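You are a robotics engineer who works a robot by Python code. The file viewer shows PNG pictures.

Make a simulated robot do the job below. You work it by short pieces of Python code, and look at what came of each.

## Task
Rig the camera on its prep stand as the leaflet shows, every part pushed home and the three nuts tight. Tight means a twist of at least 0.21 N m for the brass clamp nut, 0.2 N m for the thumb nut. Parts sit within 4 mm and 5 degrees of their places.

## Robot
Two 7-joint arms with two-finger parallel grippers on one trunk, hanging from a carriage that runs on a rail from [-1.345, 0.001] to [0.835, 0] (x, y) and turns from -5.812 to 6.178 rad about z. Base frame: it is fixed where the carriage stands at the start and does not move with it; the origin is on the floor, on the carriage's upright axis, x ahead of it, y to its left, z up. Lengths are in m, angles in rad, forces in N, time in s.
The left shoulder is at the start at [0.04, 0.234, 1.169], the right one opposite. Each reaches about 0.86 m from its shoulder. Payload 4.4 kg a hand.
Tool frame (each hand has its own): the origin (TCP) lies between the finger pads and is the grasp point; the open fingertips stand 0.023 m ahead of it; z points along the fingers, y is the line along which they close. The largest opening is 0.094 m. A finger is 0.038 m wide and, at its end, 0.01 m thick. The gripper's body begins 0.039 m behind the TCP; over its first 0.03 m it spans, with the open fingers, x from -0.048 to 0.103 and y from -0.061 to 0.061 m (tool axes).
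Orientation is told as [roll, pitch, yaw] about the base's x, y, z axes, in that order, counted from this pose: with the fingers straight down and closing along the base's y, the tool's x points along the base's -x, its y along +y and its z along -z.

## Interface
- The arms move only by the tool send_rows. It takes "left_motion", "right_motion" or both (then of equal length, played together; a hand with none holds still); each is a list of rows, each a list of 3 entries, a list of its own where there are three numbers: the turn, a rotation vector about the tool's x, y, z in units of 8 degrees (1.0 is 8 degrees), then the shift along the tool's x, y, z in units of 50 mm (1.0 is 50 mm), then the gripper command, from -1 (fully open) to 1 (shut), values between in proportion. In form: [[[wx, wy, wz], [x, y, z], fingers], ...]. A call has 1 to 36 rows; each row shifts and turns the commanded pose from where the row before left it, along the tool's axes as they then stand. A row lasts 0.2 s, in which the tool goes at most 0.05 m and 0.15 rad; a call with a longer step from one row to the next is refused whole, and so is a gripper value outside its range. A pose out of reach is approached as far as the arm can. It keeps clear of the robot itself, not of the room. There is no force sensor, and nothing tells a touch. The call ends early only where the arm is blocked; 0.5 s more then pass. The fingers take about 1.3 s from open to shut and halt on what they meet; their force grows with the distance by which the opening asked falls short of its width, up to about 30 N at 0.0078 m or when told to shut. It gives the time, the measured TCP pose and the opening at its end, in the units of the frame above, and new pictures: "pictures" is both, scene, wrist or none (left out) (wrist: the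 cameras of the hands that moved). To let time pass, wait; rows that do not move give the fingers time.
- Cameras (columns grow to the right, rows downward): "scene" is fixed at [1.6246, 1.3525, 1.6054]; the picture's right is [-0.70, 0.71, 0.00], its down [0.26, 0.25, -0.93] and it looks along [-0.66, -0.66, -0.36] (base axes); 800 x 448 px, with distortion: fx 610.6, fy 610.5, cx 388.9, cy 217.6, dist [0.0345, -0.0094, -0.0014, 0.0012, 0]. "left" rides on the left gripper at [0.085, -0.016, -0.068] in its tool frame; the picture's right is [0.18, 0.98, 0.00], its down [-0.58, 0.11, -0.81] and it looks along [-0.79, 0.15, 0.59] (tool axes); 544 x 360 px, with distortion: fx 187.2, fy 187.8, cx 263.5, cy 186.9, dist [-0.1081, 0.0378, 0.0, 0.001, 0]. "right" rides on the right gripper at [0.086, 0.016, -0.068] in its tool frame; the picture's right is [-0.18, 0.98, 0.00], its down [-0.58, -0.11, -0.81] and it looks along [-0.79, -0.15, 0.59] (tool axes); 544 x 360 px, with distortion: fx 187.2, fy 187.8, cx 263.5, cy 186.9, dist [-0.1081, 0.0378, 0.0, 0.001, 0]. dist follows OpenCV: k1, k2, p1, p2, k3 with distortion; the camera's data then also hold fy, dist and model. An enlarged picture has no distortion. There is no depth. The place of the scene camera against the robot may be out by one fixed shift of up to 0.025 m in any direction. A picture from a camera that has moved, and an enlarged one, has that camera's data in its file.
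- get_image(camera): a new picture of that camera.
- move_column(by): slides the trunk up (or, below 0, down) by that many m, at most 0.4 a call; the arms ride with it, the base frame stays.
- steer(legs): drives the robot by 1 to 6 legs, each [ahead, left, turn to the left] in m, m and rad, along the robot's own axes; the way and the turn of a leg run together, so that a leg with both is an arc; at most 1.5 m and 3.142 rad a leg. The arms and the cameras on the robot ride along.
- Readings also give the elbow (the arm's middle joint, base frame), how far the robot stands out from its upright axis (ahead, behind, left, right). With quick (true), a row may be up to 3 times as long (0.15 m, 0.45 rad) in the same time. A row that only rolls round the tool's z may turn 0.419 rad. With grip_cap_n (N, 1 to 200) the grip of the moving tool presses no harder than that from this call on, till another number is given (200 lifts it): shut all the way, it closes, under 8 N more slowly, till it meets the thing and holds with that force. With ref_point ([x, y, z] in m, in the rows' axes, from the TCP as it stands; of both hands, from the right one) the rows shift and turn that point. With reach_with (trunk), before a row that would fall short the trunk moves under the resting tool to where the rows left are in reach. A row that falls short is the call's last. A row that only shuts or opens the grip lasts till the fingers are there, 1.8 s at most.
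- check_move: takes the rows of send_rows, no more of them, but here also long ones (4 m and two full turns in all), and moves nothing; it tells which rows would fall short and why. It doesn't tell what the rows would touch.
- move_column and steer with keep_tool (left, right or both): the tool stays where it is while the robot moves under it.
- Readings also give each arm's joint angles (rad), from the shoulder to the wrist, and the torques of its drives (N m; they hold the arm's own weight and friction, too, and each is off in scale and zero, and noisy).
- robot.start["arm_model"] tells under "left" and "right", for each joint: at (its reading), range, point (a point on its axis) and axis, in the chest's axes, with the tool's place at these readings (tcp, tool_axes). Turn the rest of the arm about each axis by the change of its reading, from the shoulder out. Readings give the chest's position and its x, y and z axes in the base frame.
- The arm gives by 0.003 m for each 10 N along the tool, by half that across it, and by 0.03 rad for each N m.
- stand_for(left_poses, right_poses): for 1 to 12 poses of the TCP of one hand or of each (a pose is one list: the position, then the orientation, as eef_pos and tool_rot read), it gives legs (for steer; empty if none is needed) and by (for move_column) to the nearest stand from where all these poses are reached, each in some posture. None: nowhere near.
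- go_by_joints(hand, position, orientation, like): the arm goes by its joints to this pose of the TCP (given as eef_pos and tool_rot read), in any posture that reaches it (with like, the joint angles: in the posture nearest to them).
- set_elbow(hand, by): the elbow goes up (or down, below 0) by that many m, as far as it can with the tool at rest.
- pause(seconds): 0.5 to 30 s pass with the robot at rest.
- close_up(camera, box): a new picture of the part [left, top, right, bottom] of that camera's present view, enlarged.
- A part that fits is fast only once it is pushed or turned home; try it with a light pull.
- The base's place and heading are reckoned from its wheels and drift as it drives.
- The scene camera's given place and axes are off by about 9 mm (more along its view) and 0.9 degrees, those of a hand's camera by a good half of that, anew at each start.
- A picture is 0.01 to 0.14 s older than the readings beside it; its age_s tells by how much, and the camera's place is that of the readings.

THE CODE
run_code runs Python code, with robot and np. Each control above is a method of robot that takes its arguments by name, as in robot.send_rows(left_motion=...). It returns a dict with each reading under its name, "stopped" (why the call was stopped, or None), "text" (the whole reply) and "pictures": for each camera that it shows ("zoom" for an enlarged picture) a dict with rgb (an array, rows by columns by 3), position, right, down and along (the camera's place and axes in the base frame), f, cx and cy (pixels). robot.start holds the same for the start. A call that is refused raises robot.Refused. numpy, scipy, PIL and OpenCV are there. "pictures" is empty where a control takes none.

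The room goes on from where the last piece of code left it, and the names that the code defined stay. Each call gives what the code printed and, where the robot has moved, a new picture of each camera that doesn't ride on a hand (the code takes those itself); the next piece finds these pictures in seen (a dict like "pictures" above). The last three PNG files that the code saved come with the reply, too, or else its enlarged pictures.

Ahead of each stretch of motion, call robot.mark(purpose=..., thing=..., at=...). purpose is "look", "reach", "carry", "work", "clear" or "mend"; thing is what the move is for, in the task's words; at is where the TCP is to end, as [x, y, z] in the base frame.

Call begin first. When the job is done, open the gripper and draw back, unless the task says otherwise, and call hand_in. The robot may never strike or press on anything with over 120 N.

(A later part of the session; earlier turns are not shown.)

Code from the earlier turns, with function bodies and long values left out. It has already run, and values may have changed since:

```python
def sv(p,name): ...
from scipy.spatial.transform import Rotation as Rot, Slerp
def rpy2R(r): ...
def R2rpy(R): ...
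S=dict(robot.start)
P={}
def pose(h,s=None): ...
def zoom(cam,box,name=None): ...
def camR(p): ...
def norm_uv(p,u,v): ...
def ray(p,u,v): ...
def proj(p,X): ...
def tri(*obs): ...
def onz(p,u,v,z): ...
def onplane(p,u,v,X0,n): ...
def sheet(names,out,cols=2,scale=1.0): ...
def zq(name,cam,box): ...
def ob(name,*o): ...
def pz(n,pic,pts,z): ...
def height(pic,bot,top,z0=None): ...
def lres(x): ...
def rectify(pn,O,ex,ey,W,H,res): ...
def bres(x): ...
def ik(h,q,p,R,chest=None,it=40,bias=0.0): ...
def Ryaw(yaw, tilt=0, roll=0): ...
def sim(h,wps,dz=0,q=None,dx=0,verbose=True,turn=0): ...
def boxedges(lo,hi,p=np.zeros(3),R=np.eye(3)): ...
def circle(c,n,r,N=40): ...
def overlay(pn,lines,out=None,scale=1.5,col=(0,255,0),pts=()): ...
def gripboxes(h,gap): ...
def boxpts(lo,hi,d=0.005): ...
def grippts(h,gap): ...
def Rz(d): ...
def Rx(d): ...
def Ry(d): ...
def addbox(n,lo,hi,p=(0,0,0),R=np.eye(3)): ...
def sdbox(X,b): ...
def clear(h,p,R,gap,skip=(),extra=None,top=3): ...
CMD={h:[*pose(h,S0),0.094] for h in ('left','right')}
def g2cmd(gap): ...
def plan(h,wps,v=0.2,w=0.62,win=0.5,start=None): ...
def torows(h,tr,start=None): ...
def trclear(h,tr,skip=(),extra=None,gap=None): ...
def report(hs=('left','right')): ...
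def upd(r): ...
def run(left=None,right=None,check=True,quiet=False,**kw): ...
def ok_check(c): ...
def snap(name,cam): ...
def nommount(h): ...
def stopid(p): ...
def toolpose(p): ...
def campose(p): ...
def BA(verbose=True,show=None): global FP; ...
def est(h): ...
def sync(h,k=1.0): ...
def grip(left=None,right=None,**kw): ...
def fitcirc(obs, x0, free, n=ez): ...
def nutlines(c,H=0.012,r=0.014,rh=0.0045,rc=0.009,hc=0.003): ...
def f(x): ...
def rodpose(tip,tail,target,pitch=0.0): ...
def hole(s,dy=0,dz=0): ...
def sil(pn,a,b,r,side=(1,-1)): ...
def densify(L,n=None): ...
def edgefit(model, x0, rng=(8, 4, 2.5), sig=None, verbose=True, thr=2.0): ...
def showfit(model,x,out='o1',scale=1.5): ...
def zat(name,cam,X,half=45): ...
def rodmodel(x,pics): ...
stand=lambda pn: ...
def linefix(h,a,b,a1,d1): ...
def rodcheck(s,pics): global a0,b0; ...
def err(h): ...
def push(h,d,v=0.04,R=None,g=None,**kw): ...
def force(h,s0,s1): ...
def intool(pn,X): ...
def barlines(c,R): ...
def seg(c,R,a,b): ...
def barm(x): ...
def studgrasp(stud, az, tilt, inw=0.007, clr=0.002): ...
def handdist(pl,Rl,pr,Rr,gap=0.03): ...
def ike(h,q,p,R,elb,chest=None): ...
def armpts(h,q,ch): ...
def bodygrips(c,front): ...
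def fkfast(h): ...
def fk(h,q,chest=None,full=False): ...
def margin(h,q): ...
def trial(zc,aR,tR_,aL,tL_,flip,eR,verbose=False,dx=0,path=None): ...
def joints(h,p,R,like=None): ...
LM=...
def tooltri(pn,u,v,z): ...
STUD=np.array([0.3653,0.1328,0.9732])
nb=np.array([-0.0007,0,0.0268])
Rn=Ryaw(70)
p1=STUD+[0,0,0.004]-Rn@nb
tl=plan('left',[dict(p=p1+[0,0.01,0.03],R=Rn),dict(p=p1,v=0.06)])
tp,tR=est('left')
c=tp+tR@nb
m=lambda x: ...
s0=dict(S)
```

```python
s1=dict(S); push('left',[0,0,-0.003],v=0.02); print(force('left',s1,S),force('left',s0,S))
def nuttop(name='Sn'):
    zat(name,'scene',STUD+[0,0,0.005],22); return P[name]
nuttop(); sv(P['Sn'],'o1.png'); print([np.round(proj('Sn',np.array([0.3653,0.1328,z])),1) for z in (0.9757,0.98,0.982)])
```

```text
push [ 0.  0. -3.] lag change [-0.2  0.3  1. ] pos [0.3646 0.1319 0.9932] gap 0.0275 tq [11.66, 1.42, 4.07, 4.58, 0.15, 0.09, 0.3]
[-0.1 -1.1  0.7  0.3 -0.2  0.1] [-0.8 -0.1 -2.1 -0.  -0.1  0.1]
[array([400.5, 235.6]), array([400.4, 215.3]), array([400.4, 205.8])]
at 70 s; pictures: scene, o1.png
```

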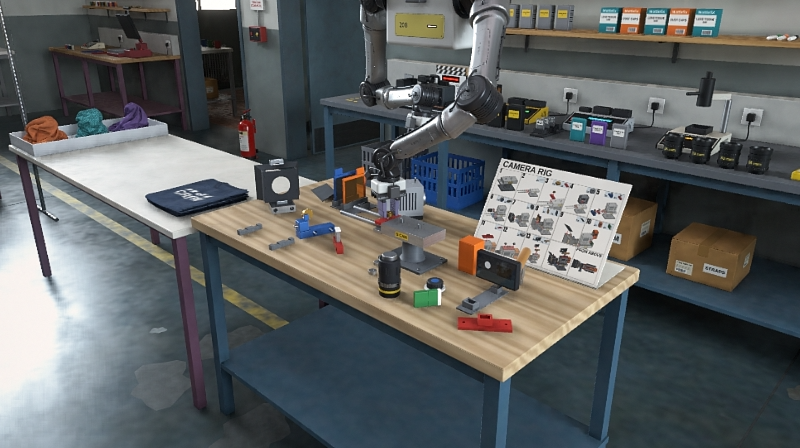

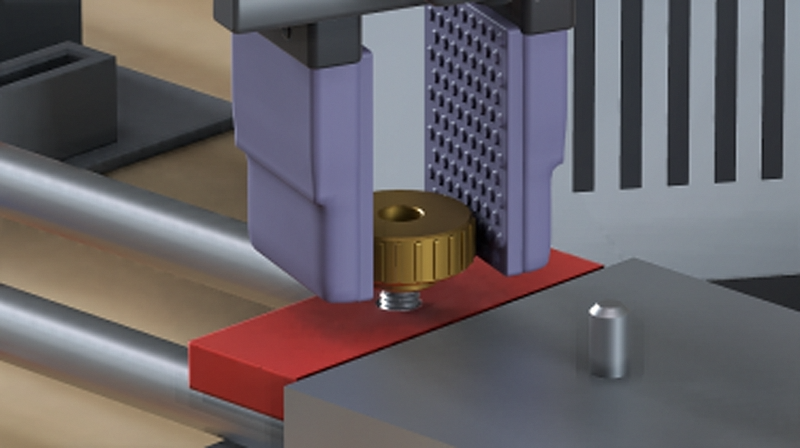

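```python
s1=dict(S); push('left',[0,0,-0.0025],v=0.02); print(force('left',s1,S),force('left',s0,S))
nuttop(); sv(P['Sn'],'o1.png')
```

```text
push [ 0.   0.  -2.5] lag change [0.  0.  2.5] pos [0.3646 0.1319 0.9932] gap 0.0275 tq [10.47, 1.86, 3.57, 2.09, -0.14, 0.44, 0.11]
[  4.3  -0.8 -10.4  -0.1   0.3  -0.1] [  3.4  -0.9 -12.5  -0.1   0.2  -0.1]
at 71 s; pictures: scene, o1.png
```

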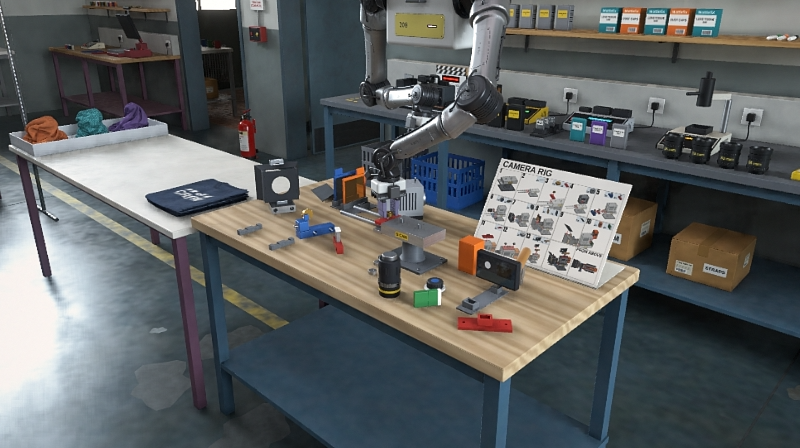

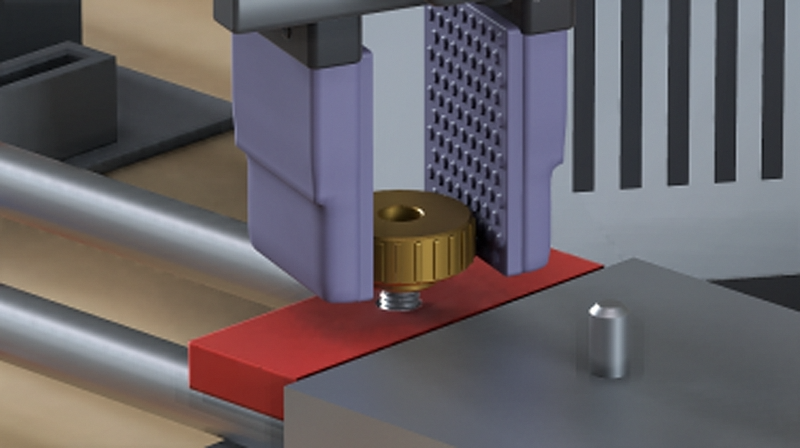

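```python
def rollrows(h,ang,g=None,step=0.38):
    n=max(1,int(np.ceil(abs(ang)/step)))
    w=np.ones(n) if n<4 else np.r_[0.5,np.ones(n-1),0.5]
    w=w/w.sum()*ang; g=CMD[h][2] if g is None else g; out=[]; p,R,_=CMD[h]; a=0
    for d in w: a+=d; out.append((p.copy(),R@Rot.from_rotvec([0,0,a]).as_matrix(),g))
    return out
def roll(h,ang,step=0.38,**kw):
    tr=rollrows(h,ang,step=step); rows=torows(h,tr)
    for r_ in rows: r_[0][0]=r_[0][1]=0.0; r_[1]=[0.0,0.0,0.0]
    c=robot.check_move(**{h+'_motion':rows})
    if not ok_check(c): print(c['text']); return False
    r=robot.send_rows(**{h+'_motion':rows},**kw); CMD[h][1]=tr[-1][1]; upd(r)
    if r['stopped']: print('STOPPED',r['stopped'])
    print('t',S['clock']); report([h]); return not r['stopped']
CMD['left'][0]
roll('left',5.0); nuttop(); sv(P['Sn'],'o1.png'); print(est('left')[0])
```

```text
t 74.2
left p [0.3655 0.1319 0.992 ] err mm [-0.1 -0.5  2.5] rot mrad [ 0.8 -0.6  3.1] gap 0.0275 
   q [0.997, 0.393, -2.166, 1.475, 0.923, -0.815, -2.255] tq [12.28, 0.26, 2.65, 2.82, 0.28, 0.25, 0.28] elb [0.3287, 0.3552, 1.3927]
[0.3646 0.1318 0.9923]
at 74 s; pictures: scene, o1.png
```

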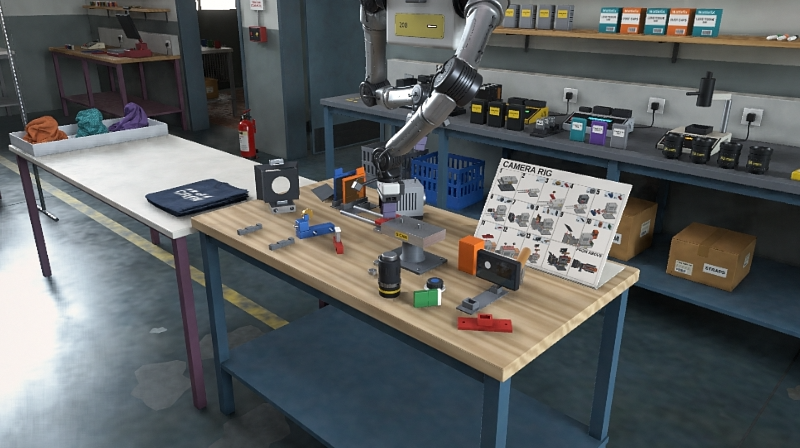

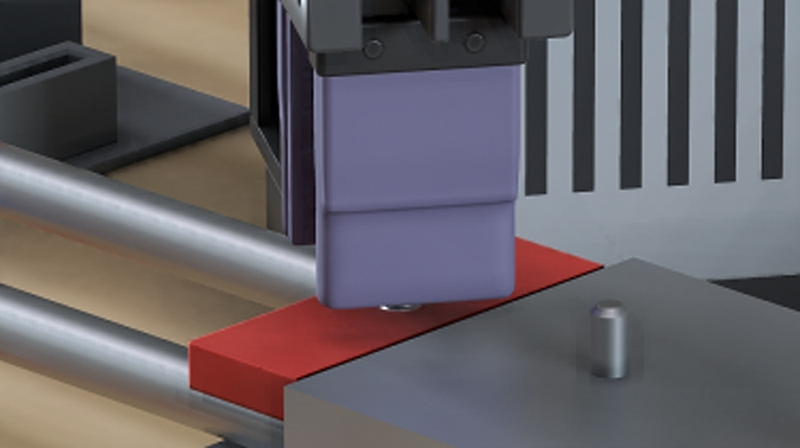

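```python
def stroke(h,back,fwd,gopen,shift=(0,0,0),**kw):
    p,R,g=CMD[h]; rows=[[[0,0,0],[0,0,0],g2cmd(gopen)]]
    def rr(ang,g):
        n=max(1,int(np.ceil(abs(ang)/0.41))); w=np.ones(n) if n<4 else np.r_[0.5,np.ones(n-1),0.5]; w=w/w.sum()*ang
        return [[[0,0,float(a/np.radians(8))],[0,0,0],g] for a in w]
    if np.any(shift): rows.append([[0,0,0],(R.T@np.array(shift)/0.05).tolist(),g2cmd(gopen)])
    rows+=rr(-back,g2cmd(gopen))+[[[0,0,0],[0,0,0],1]]+(rr(fwd,1) if fwd else [])
    c=robot.check_move(**{h+'_motion':rows})
    if not ok_check(c): print(c['text']); return False
    r=robot.send_rows(**{h+'_motion':rows},**kw); CMD[h]=[p+np.array(shift),R@Rot.from_rotvec([0,0,fwd-back]).as_matrix(),0.0]; upd(r)
    if r['stopped']: print('STOPPED',r['stopped'])
    print('t',S['clock']); report([h]); return not r['stopped']
stroke('left',5.0,5.4,0.040,shift=(-0.0007,0,0.0005),grip_cap_n=20)
zat('Ln2','left',STUD+[0,0,0.002],45); print(tooltri('Ln2',0,0,0.0128)*0,est('left')[0]); P['Lna']=P['Ln2']
stroke('left',5.4,5.4,0.040)
zat('Ln2','left',STUD+[0,0,0.002],45); print(est('left')[0]); zat('Rn','right',STUD,30); nuttop(); sheet(['Lna','Ln2','Rn','Sn'],'sh1')
```

```text
t 82.4
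left p [0.3658 0.132  0.99  ] err mm [ 0.9 -0.4  0. ] rot mrad [-2.9 -2.9 -5.9] gap 0.0278 
   q [1.051, 0.353, -2.271, 1.47, 0.951, -0.745, -2.601] tq [13.32, 1.83, 1.86, 3.94, 0.99, -0.64, 0.24] elb [0.3435, 0.3381, 1.4011]
[ 0. -0.  0.] [0.3662 0.1314 0.99  ]
t 90.6
left p [0.3657 0.1321 0.9897] err mm [ 0.8 -0.3 -0.3] rot mrad [-3.6 -5.6 -2.9] gap 0.0279 
   q [1.047, 0.354, -2.267, 1.47, 0.942, -0.747, -2.595] tq [13.3, 1.12, 2.97, 4.38, 0.62, -0.22, 0.21] elb [0.3403, 0.3419, 1.4038]
[0.3657 0.1319 0.9898]
at 91 s; pictures: scene, sh1.png
```

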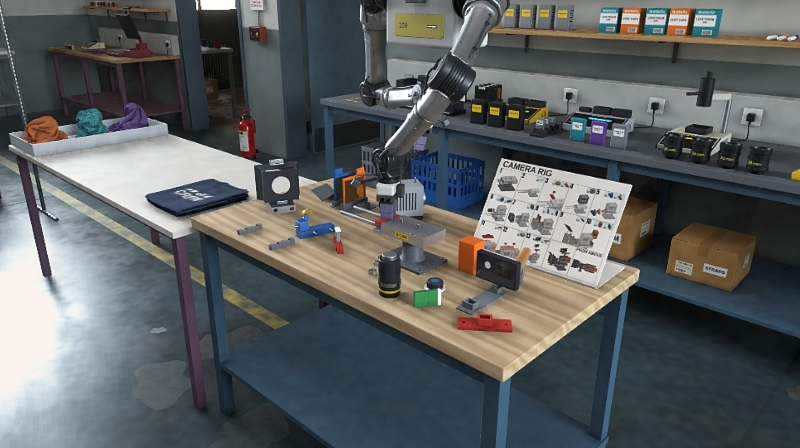

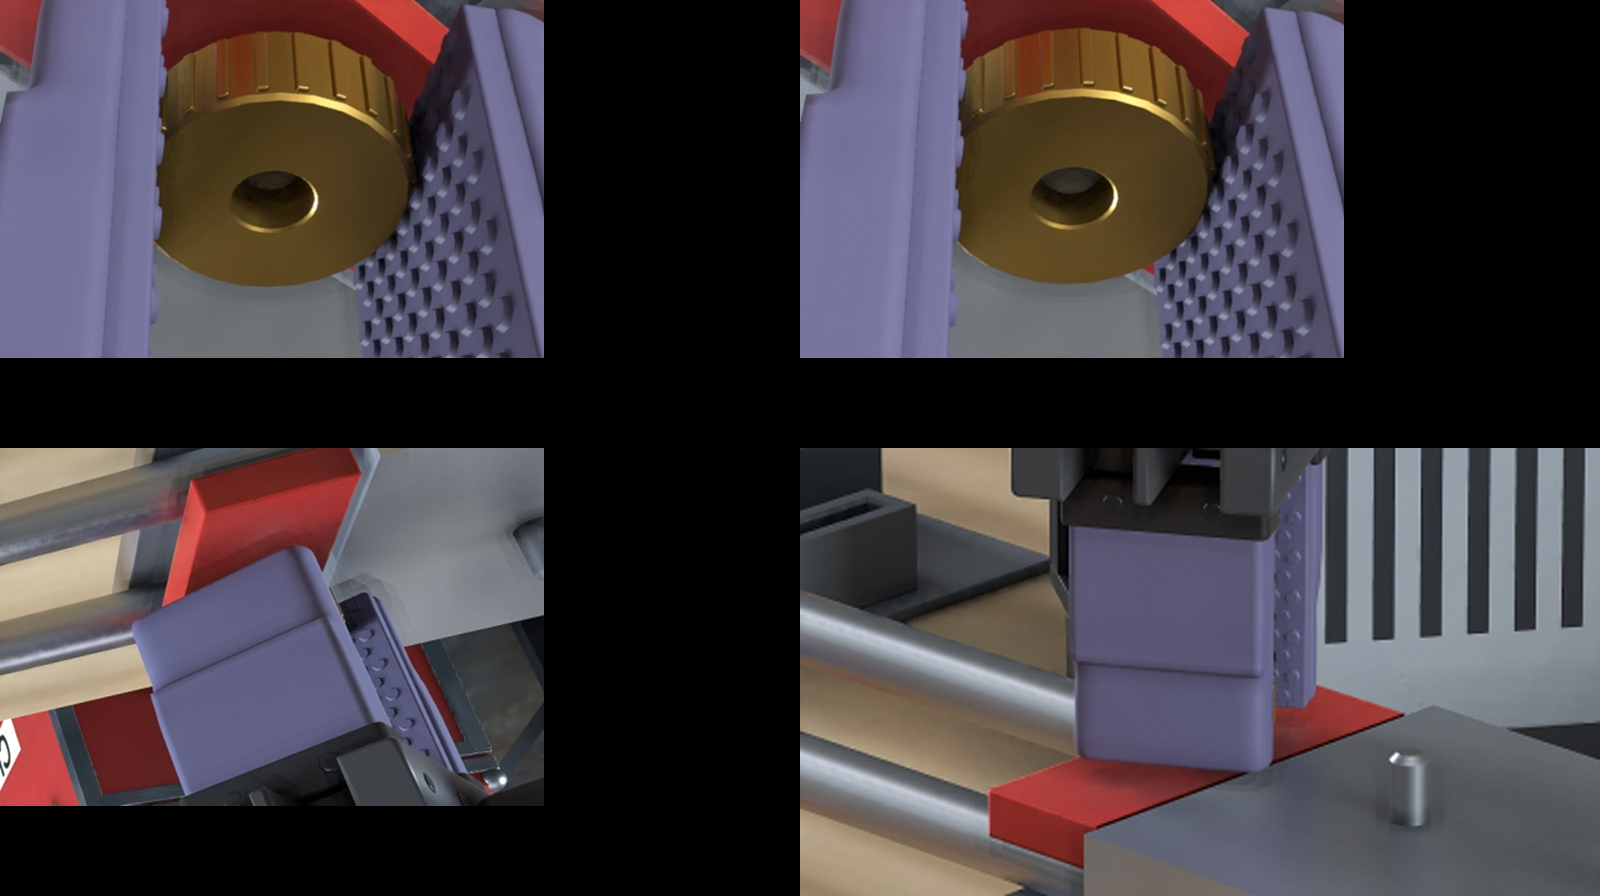

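```python
stroke('left',5.4,5.4,0.040,shift=(0.0003,0,-0.001))
zat('Ln3','left',STUD+[0,0,0.002],45); print(est('left')[0]); sheet(['Ln2','Ln3'],'sh1')
```

```text
t 99.2
left p [0.3648 0.1317 0.9895] err mm [-0.4 -0.7  0.5] rot mrad [ 0.5 -0.9 -8.9] gap 0.0278 
   q [1.047, 0.351, -2.269, 1.464, 0.951, -0.747, -2.606] tq [13.43, 0.51, 3.16, 4.03, 0.6, -0.27, 0.27] elb [0.3432, 0.3406, 1.4033]
[0.3647 0.1317 0.9884]
at 99 s; pictures: scene, sh1.png
```

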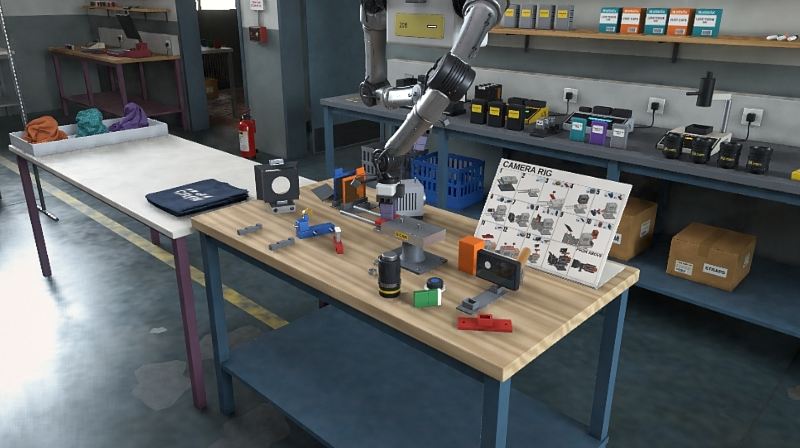

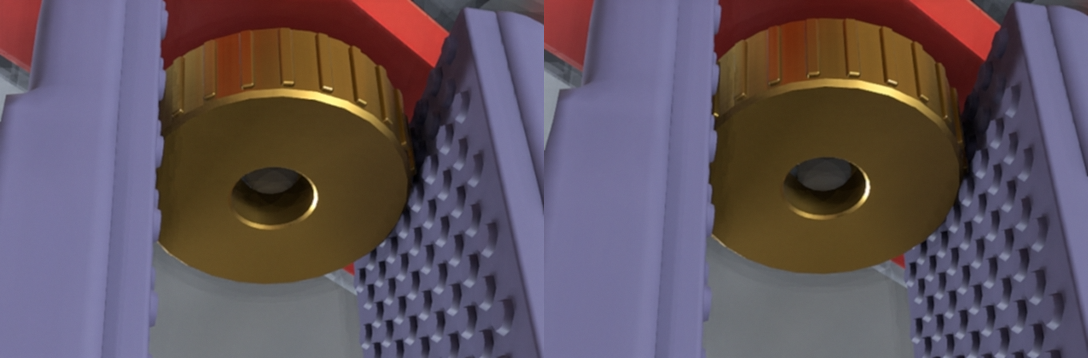

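```python
stroke('left',4.6,2.4,0.040)
zat('Ln4','left',STUD+[0,0,0.002],45); print(est('left')[0]); nuttop(); sheet(['Ln4','Sn'],'sh1')
```

```text
t 105.4
left p [0.3659 0.1343 0.9891] err mm [0.7 1.9 0.1] rot mrad [ 4.1 -0.7 -5.7] gap 0.0277 
   q [0.702, 0.489, -1.689, 1.463, 0.761, -1.051, -0.73] tq [10.93, -0.12, 3.8, 6.12, 0.67, 0.35, 0.37] elb [0.2602, 0.3808, 1.3355]
[0.3658 0.1337 0.9894]
at 105 s; pictures: scene, sh1.png
```

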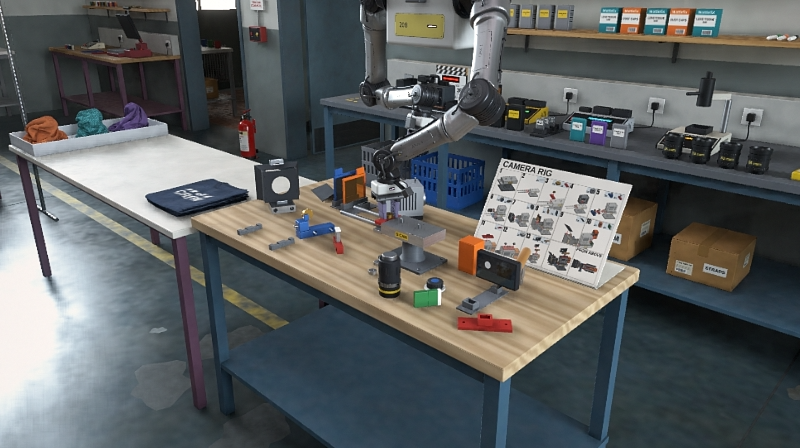

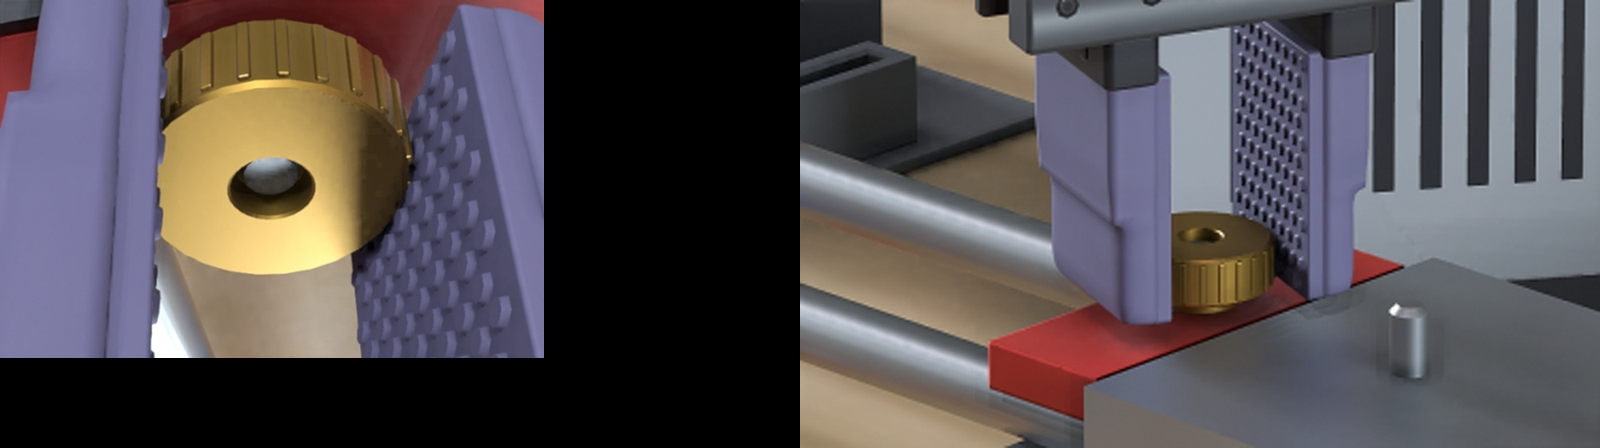

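```python
roll('left',0.5,step=0.2); zat('Ln5','left',STUD+[0,0,0.002],45); sheet(['Ln4','Ln5'],'sh1')
```

```text
t 106.3
left p [0.3663 0.1341 0.989 ] err mm [1.1 1.7 0. ] rot mrad [ 2.2  0.4 -6.7] gap 0.0277 
   q [0.778, 0.476, -1.81, 1.461, 0.812, -0.99, -1.169] tq [10.79, 0.61, 3.09, 5.42, 0.82, 0.23, 0.31] elb [0.2805, 0.3806, 1.3477]
at 106 s; pictures: scene, sh1.png
```

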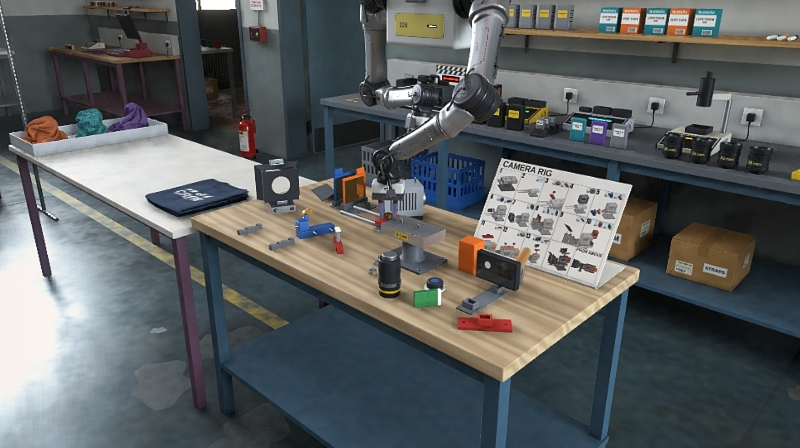

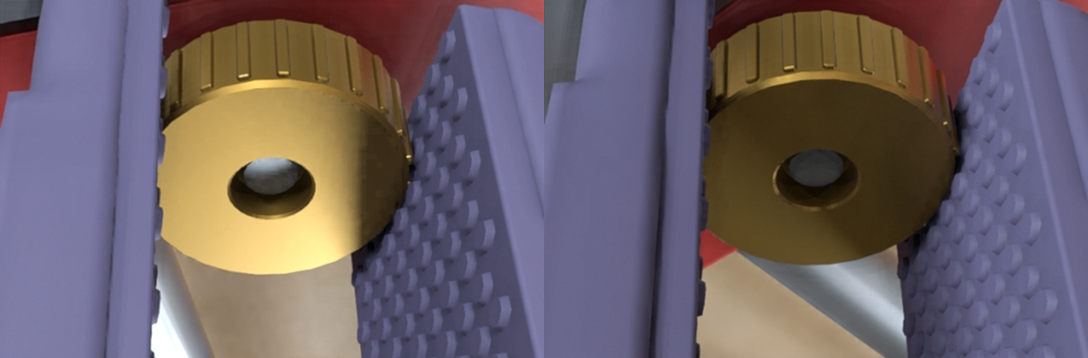

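```python
roll('left',0.7,step=0.2); zat('Ln6','left',STUD+[0,0,0.002],45); sheet(['Ln5','Ln6'],'sh1')
```

```text
t 107.7
left p [0.3662 0.1323 0.9889] err mm [ 1.  -0.1 -0.1] rot mrad [ 0.8 -5.  -1.9] gap 0.0277 
   q [0.897, 0.438, -2.005, 1.463, 0.869, -0.895, -1.752] tq [11.89, 0.69, 3.24, 4.8, 0.87, -0.06, 0.19] elb [0.3063, 0.3682, 1.3687]
at 108 s; pictures: scene, sh1.png
```

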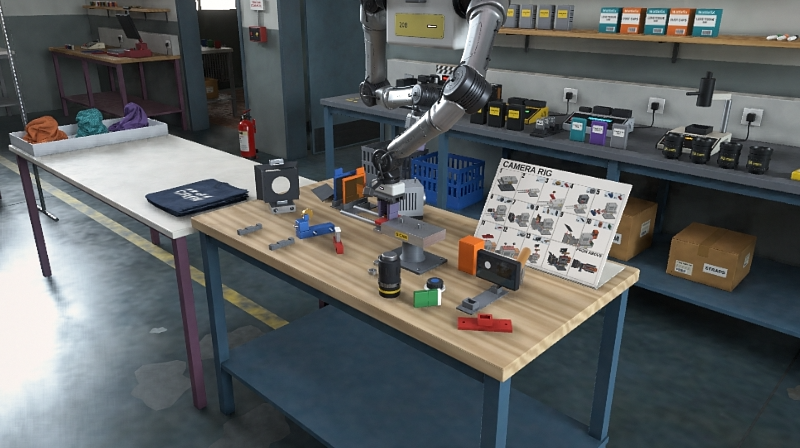

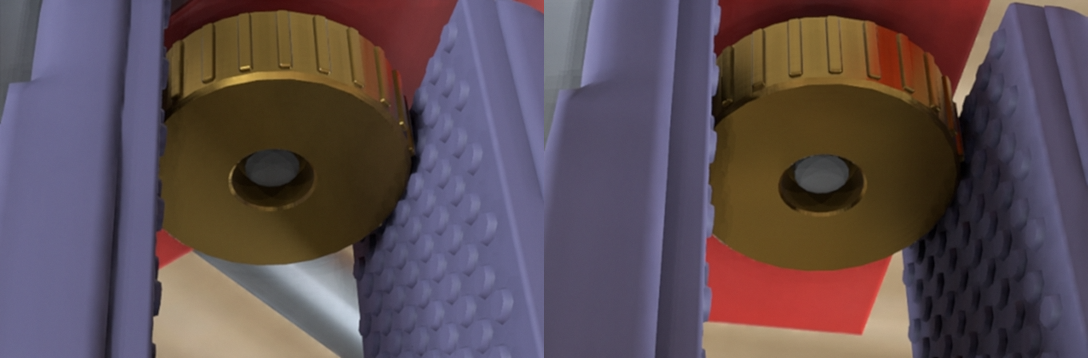

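```python
roll('left',0.6,step=0.2); zat('Ln7','left',STUD+[0,0,0.002],45); sheet(['Ln6','Ln7'],'sh1')
```

```text
t 108.6
left p [0.366  0.1319 0.9887] err mm [ 0.8 -0.5 -0.3] rot mrad [ 0.2 -1.4 -3.9] gap 0.0277 
   q [0.988, 0.391, -2.161, 1.461, 0.923, -0.808, -2.272] tq [12.96, 0.84, 2.97, 4.05, 0.41, -0.27, 0.21] elb [0.3269, 0.3537, 1.3888]
at 109 s; pictures: scene, sh1.png
```

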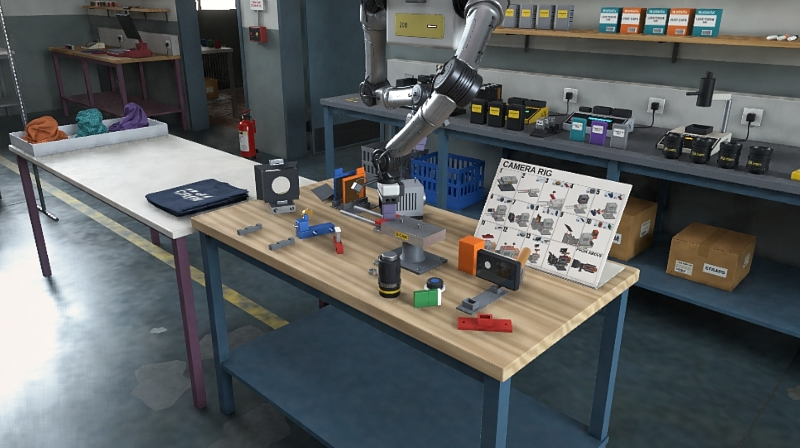

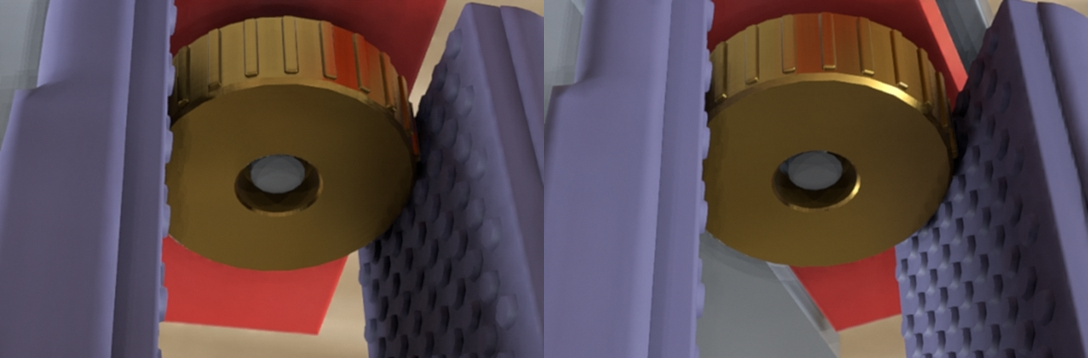

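```python
stroke('left',4.6,2.2,0.040)
zat('Ln4','left',STUD+[0,0,0.002],45); print(est('left')[0]); nuttop(); sheet(['Ln4','Sn'],'sh1')
```

```text
t 115.1
left p [0.3649 0.1332 0.99  ] err mm [-0.3  0.8  1. ] rot mrad [1.6 2.3 0.3] gap 0.0278 
   q [0.597, 0.494, -1.522, 1.466, 0.703, -1.119, -0.215] tq [11.02, 0.38, 3.39, 5.98, 0.32, 0.23, -0.01] elb [0.2344, 0.3859, 1.3159]
[0.3654 0.1336 0.9887]
at 115 s; pictures: scene, sh1.png
```

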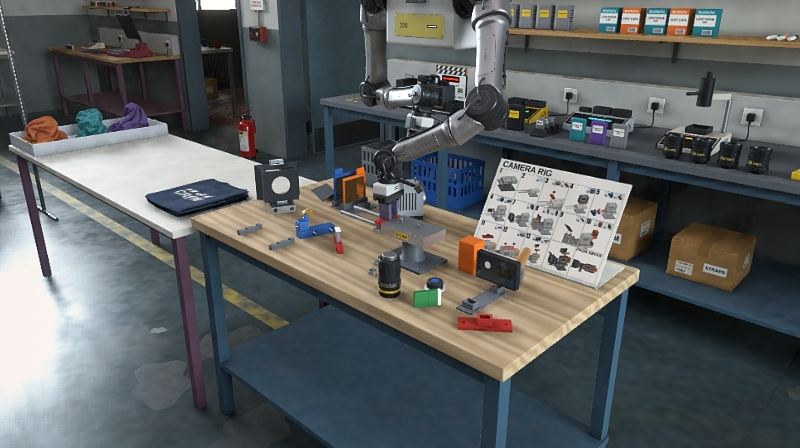

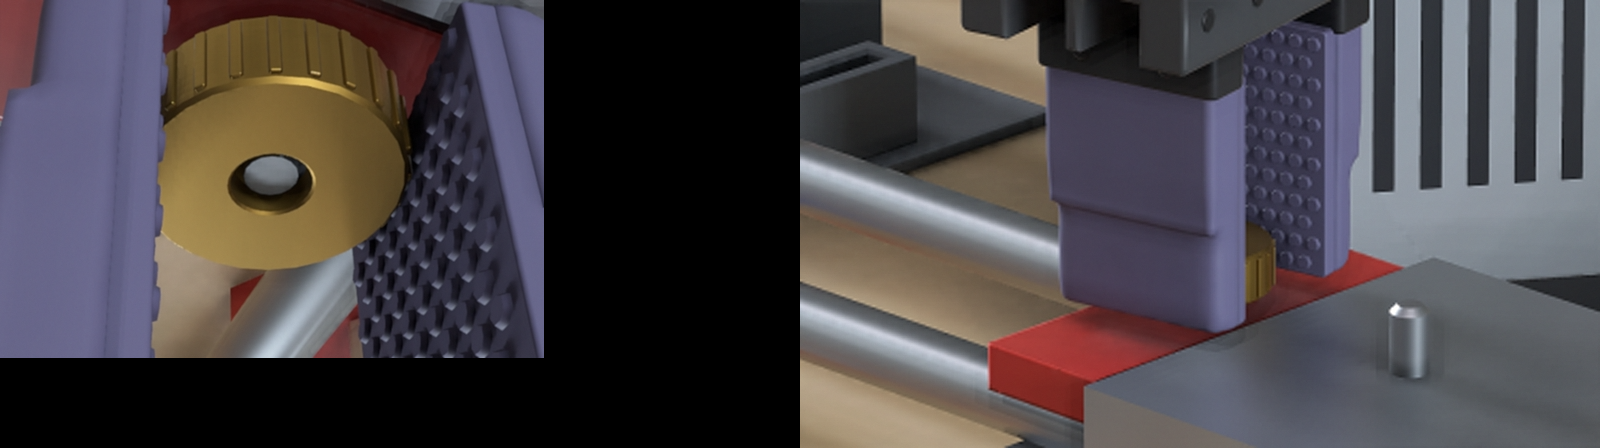

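```python
roll('left',0.15,step=0.1); zat('Ln5','left',STUD+[0,0,0.002],45); sheet(['Ln4','Ln5'],'sh1')
```

```text
t 115.9
left p [0.3651 0.1329 0.9901] err mm [-0.1  0.5  1.1] rot mrad [ 0.9  2.  -0.7] gap 0.0278 
   q [0.62, 0.494, -1.559, 1.466, 0.717, -1.105, -0.346] tq [10.65, 0.48, 2.62, 6.38, 0.98, 0.1, 0.0] elb [0.2401, 0.3842, 1.3177]
at 116 s; pictures: scene, sh1.png
```

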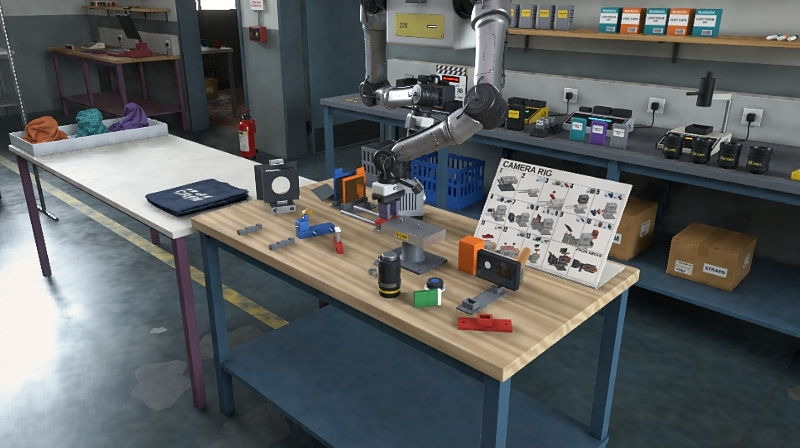

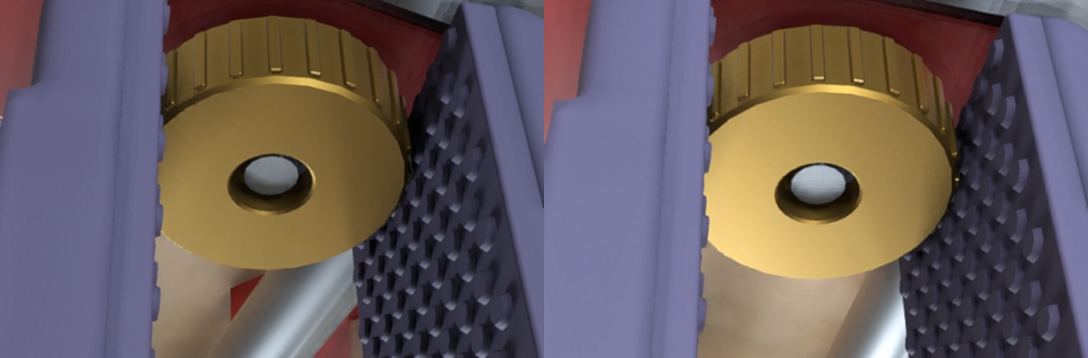

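```python
roll('left',0.5,step=0.15); zat('Ln6','left',STUD+[0,0,0.002],45); sheet(['Ln5','Ln6'],'sh1')
```

```text
t 117.1
left p [0.3636 0.1314 0.9889] err mm [-1.6 -1.  -0.1] rot mrad [ 0.5 -1.3  5.3] gap 0.0281 
   q [0.712, 0.489, -1.703, 1.47, 0.766, -1.04, -0.759] tq [11.89, 2.77, 3.05, 4.82, 0.21, -0.31, 0.09] elb [0.2616, 0.382, 1.3371]
at 117 s; pictures: scene, sh1.png
```

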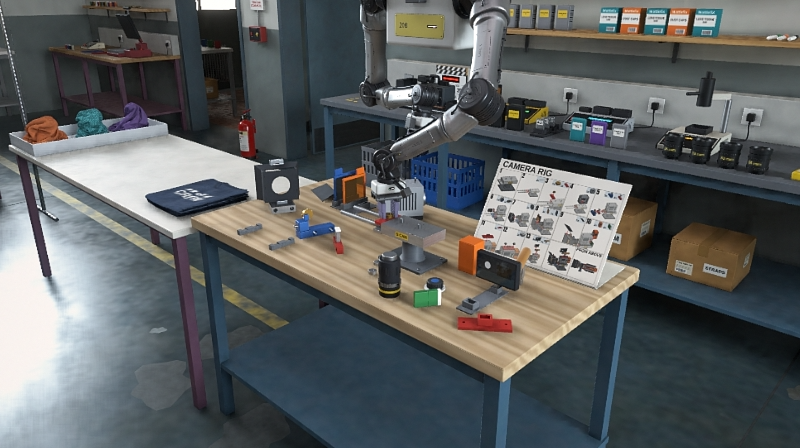

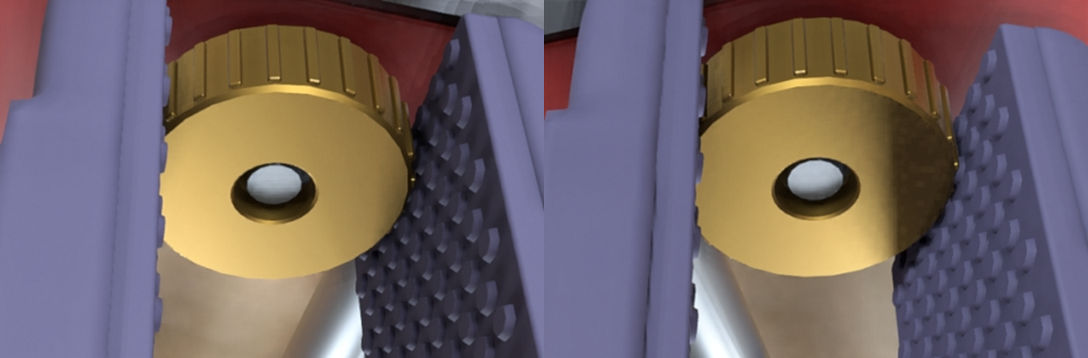

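```python
grip(left=0.0,grip_cap_n=200); print(S['left_joint torques'])
roll('left',0.35,step=0.12); zat('Ln7','left',STUD+[0,0,0.002],45); nuttop('Sna')
roll('left',0.13,step=0.07); zat('Ln8','left',STUD+[0,0,0.002],45); nuttop('Snb'); sheet(['Ln7','Ln8'],'sh1'); sheet(['Sna','Snb'],'sh2')
```

```text
grip t 117.7 None 0.0273 0.0421
[11.33, 2.8, 3.18, 4.25, 0.27, -0.41, 0.06]
t 118.7
left p [0.3657 0.1321 0.9894] err mm [ 0.5 -0.3  0.4] rot mrad [0.  1.4 7.3] gap 0.0273 
   q [0.766, 0.48, -1.789, 1.468, 0.799, -1.004, -1.061] tq [11.28, 1.63, 2.58, 4.47, 0.5, -0.57, -0.1] elb [0.2771, 0.3782, 1.3447]
t 119.5
left p [0.3656 0.132  0.9893] err mm [ 0.4 -0.4  0.3] rot mrad [ 2.  -1.   6.3] gap 0.0273 
   q [0.785, 0.475, -1.822, 1.468, 0.808, -0.988, -1.173] tq [12.47, 1.66, 3.28, 4.69, 0.04, 0.25, -0.03] elb [0.2795, 0.3766, 1.3489]
at 119 s; pictures: scene, sh1.png, sh2.png
```

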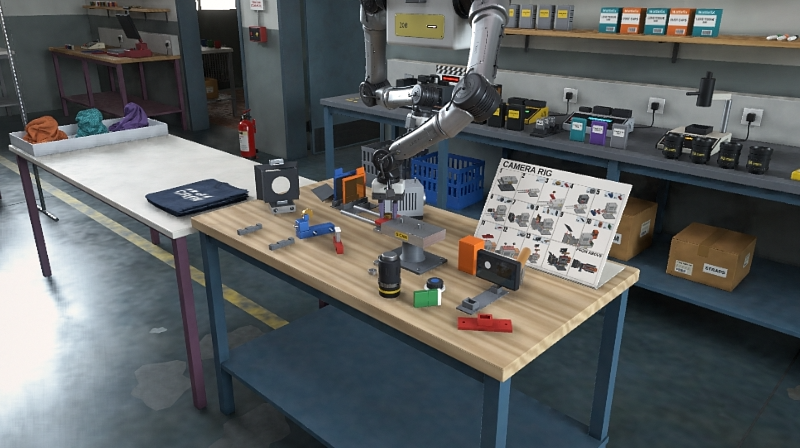

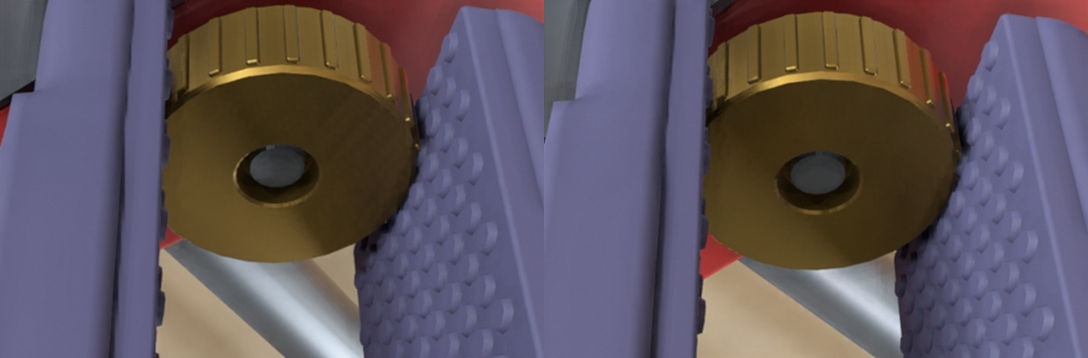

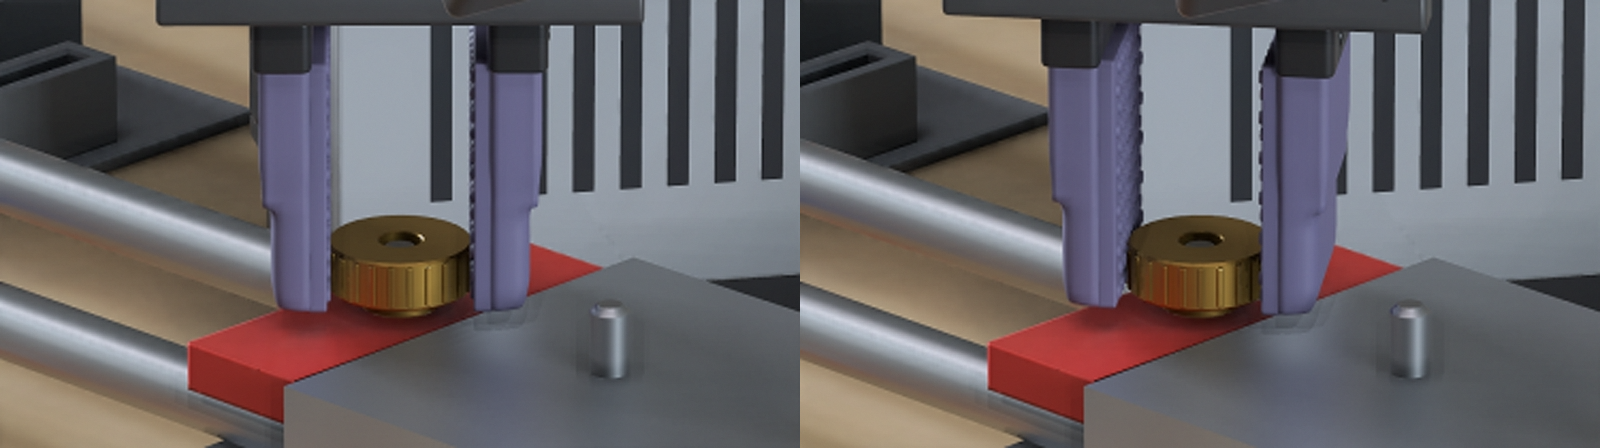

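```python
roll('left',0.39,step=0.13); zat('Ln9','left',STUD+[0,0,0.002],45); nuttop('Snc'); sheet(['Ln8','Ln9'],'sh1'); sheet(['Snb','Snc'],'sh2')
```

```text
t 120.9
left p [0.3635 0.1318 0.9882] err mm [-1.7 -0.6 -0.8] rot mrad [-0.7 -1.2  4.3] gap 0.0274 
   q [0.845, 0.459, -1.92, 1.471, 0.84, -0.941, -1.511] tq [13.92, 1.06, 4.35, 4.86, 0.11, -0.14, 0.13] elb [0.2936, 0.3722, 1.3597]
at 121 s; pictures: scene, sh1.png, sh2.png
```

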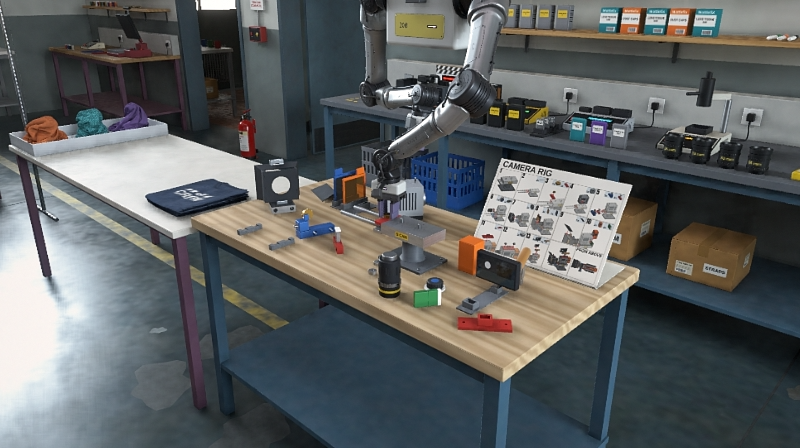

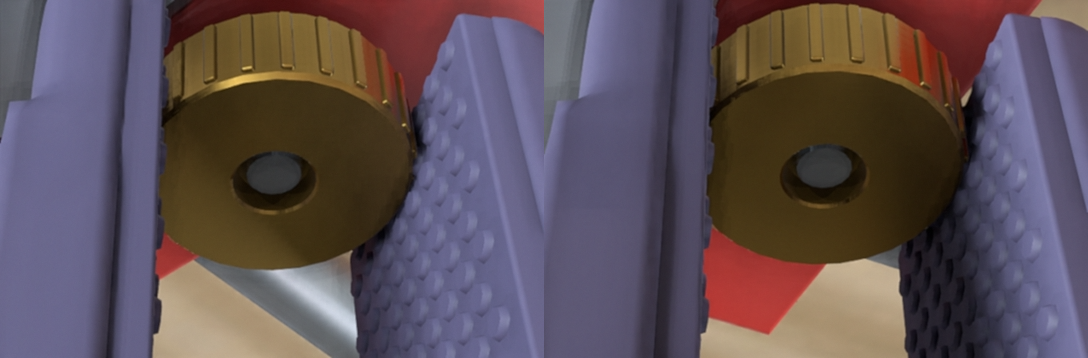

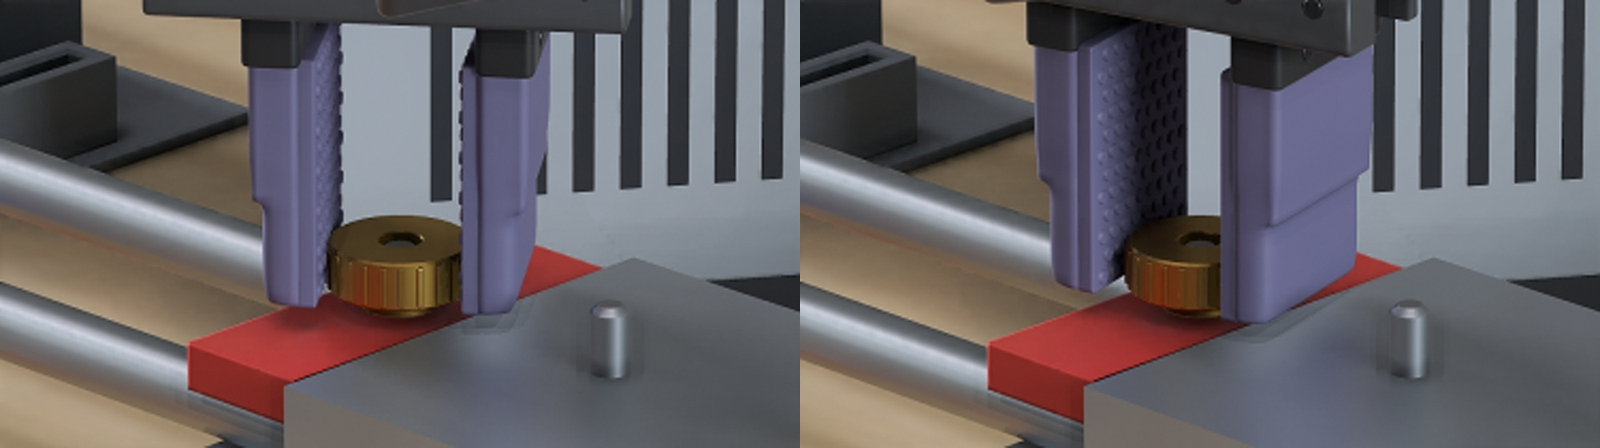

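```python
zq('R10a','right',[205,0,325,80]); zq('R10b','right',[205,95,300,155])
def bodym(x):
    c=np.array([x[0],x[1],x[2]]); R=Rot.from_rotvec([0,0,x[3]]).as_matrix(); A=x[4]/2; B=x[5]/2; H=x[6]; o=[]
    for a,b in (((A,-B,0),(A,B,0)),((A,-B,0),(0.04,-B,0)),((A,B,0),(0.035,B,0)),((A,-B,0),(A,-B,-0.06)),((A,B,0),(A,B,-0.06))): o.append(('R10a',seg(c,R,a,b)))
    for a,b in (((-A,-B,0),(-A,B,0)),((-A,-B,0),(0,-B,0)),((-A,B,0),(0,B,0))): o.append(('R10b',seg(c,R,a,b)))
    for a,b in (((-A,-B,0),(A,-B,0)),((-A,B,0),(A,B,0)),((-A,-B,0),(-A,B,0)),((A,-B,0),(A,B,0)),((A,-B,0),(A,-B,-H)),((-A,-B,0),(-A,-B,-H)),((-A,B,0),(-A,B,-0.03)),((-A,B,-H),(-A,-B,-H)),((A,-B,-H),(0.05,-B,-H))): o.append(('Scam2',seg(c,R,a,b)))
    return o
c0=np.mean([LM[k] for k in ('b_c1','b_c2','b_c3','b_c4')],0)
x=edgefit(bodym,np.r_[c0,np.radians(145),0.14,0.096,0.1223],rng=(5,3,2)); showfit(bodym,x,scale=1.2); print(np.degrees(x[3]),x[2]-x[6])
for k in ('b_sf','b_sr'): print(Rot.from_rotvec([0,0,-x[3]]).as_matrix()@(LM[k]-x[:3]))
```

```text
fit [ 0.1104 -0.0509  0.9743  2.531   0.1399  0.096   0.1238] med|r| [1.3, 0.1, 0.2, 0.0, 0.0, 0.5, 0.1, 0.0, 0.1, 0.5, 0.5, 0.3, 0.3, 0.7, 0.5, 0.3, 0.2]
145.01671924713892 0.8505146572125023
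[ 0.0505 -0.0012  0.0193]
[-0.0518 -0.001   0.0195]
at 121 s; pictures: o1.png
```

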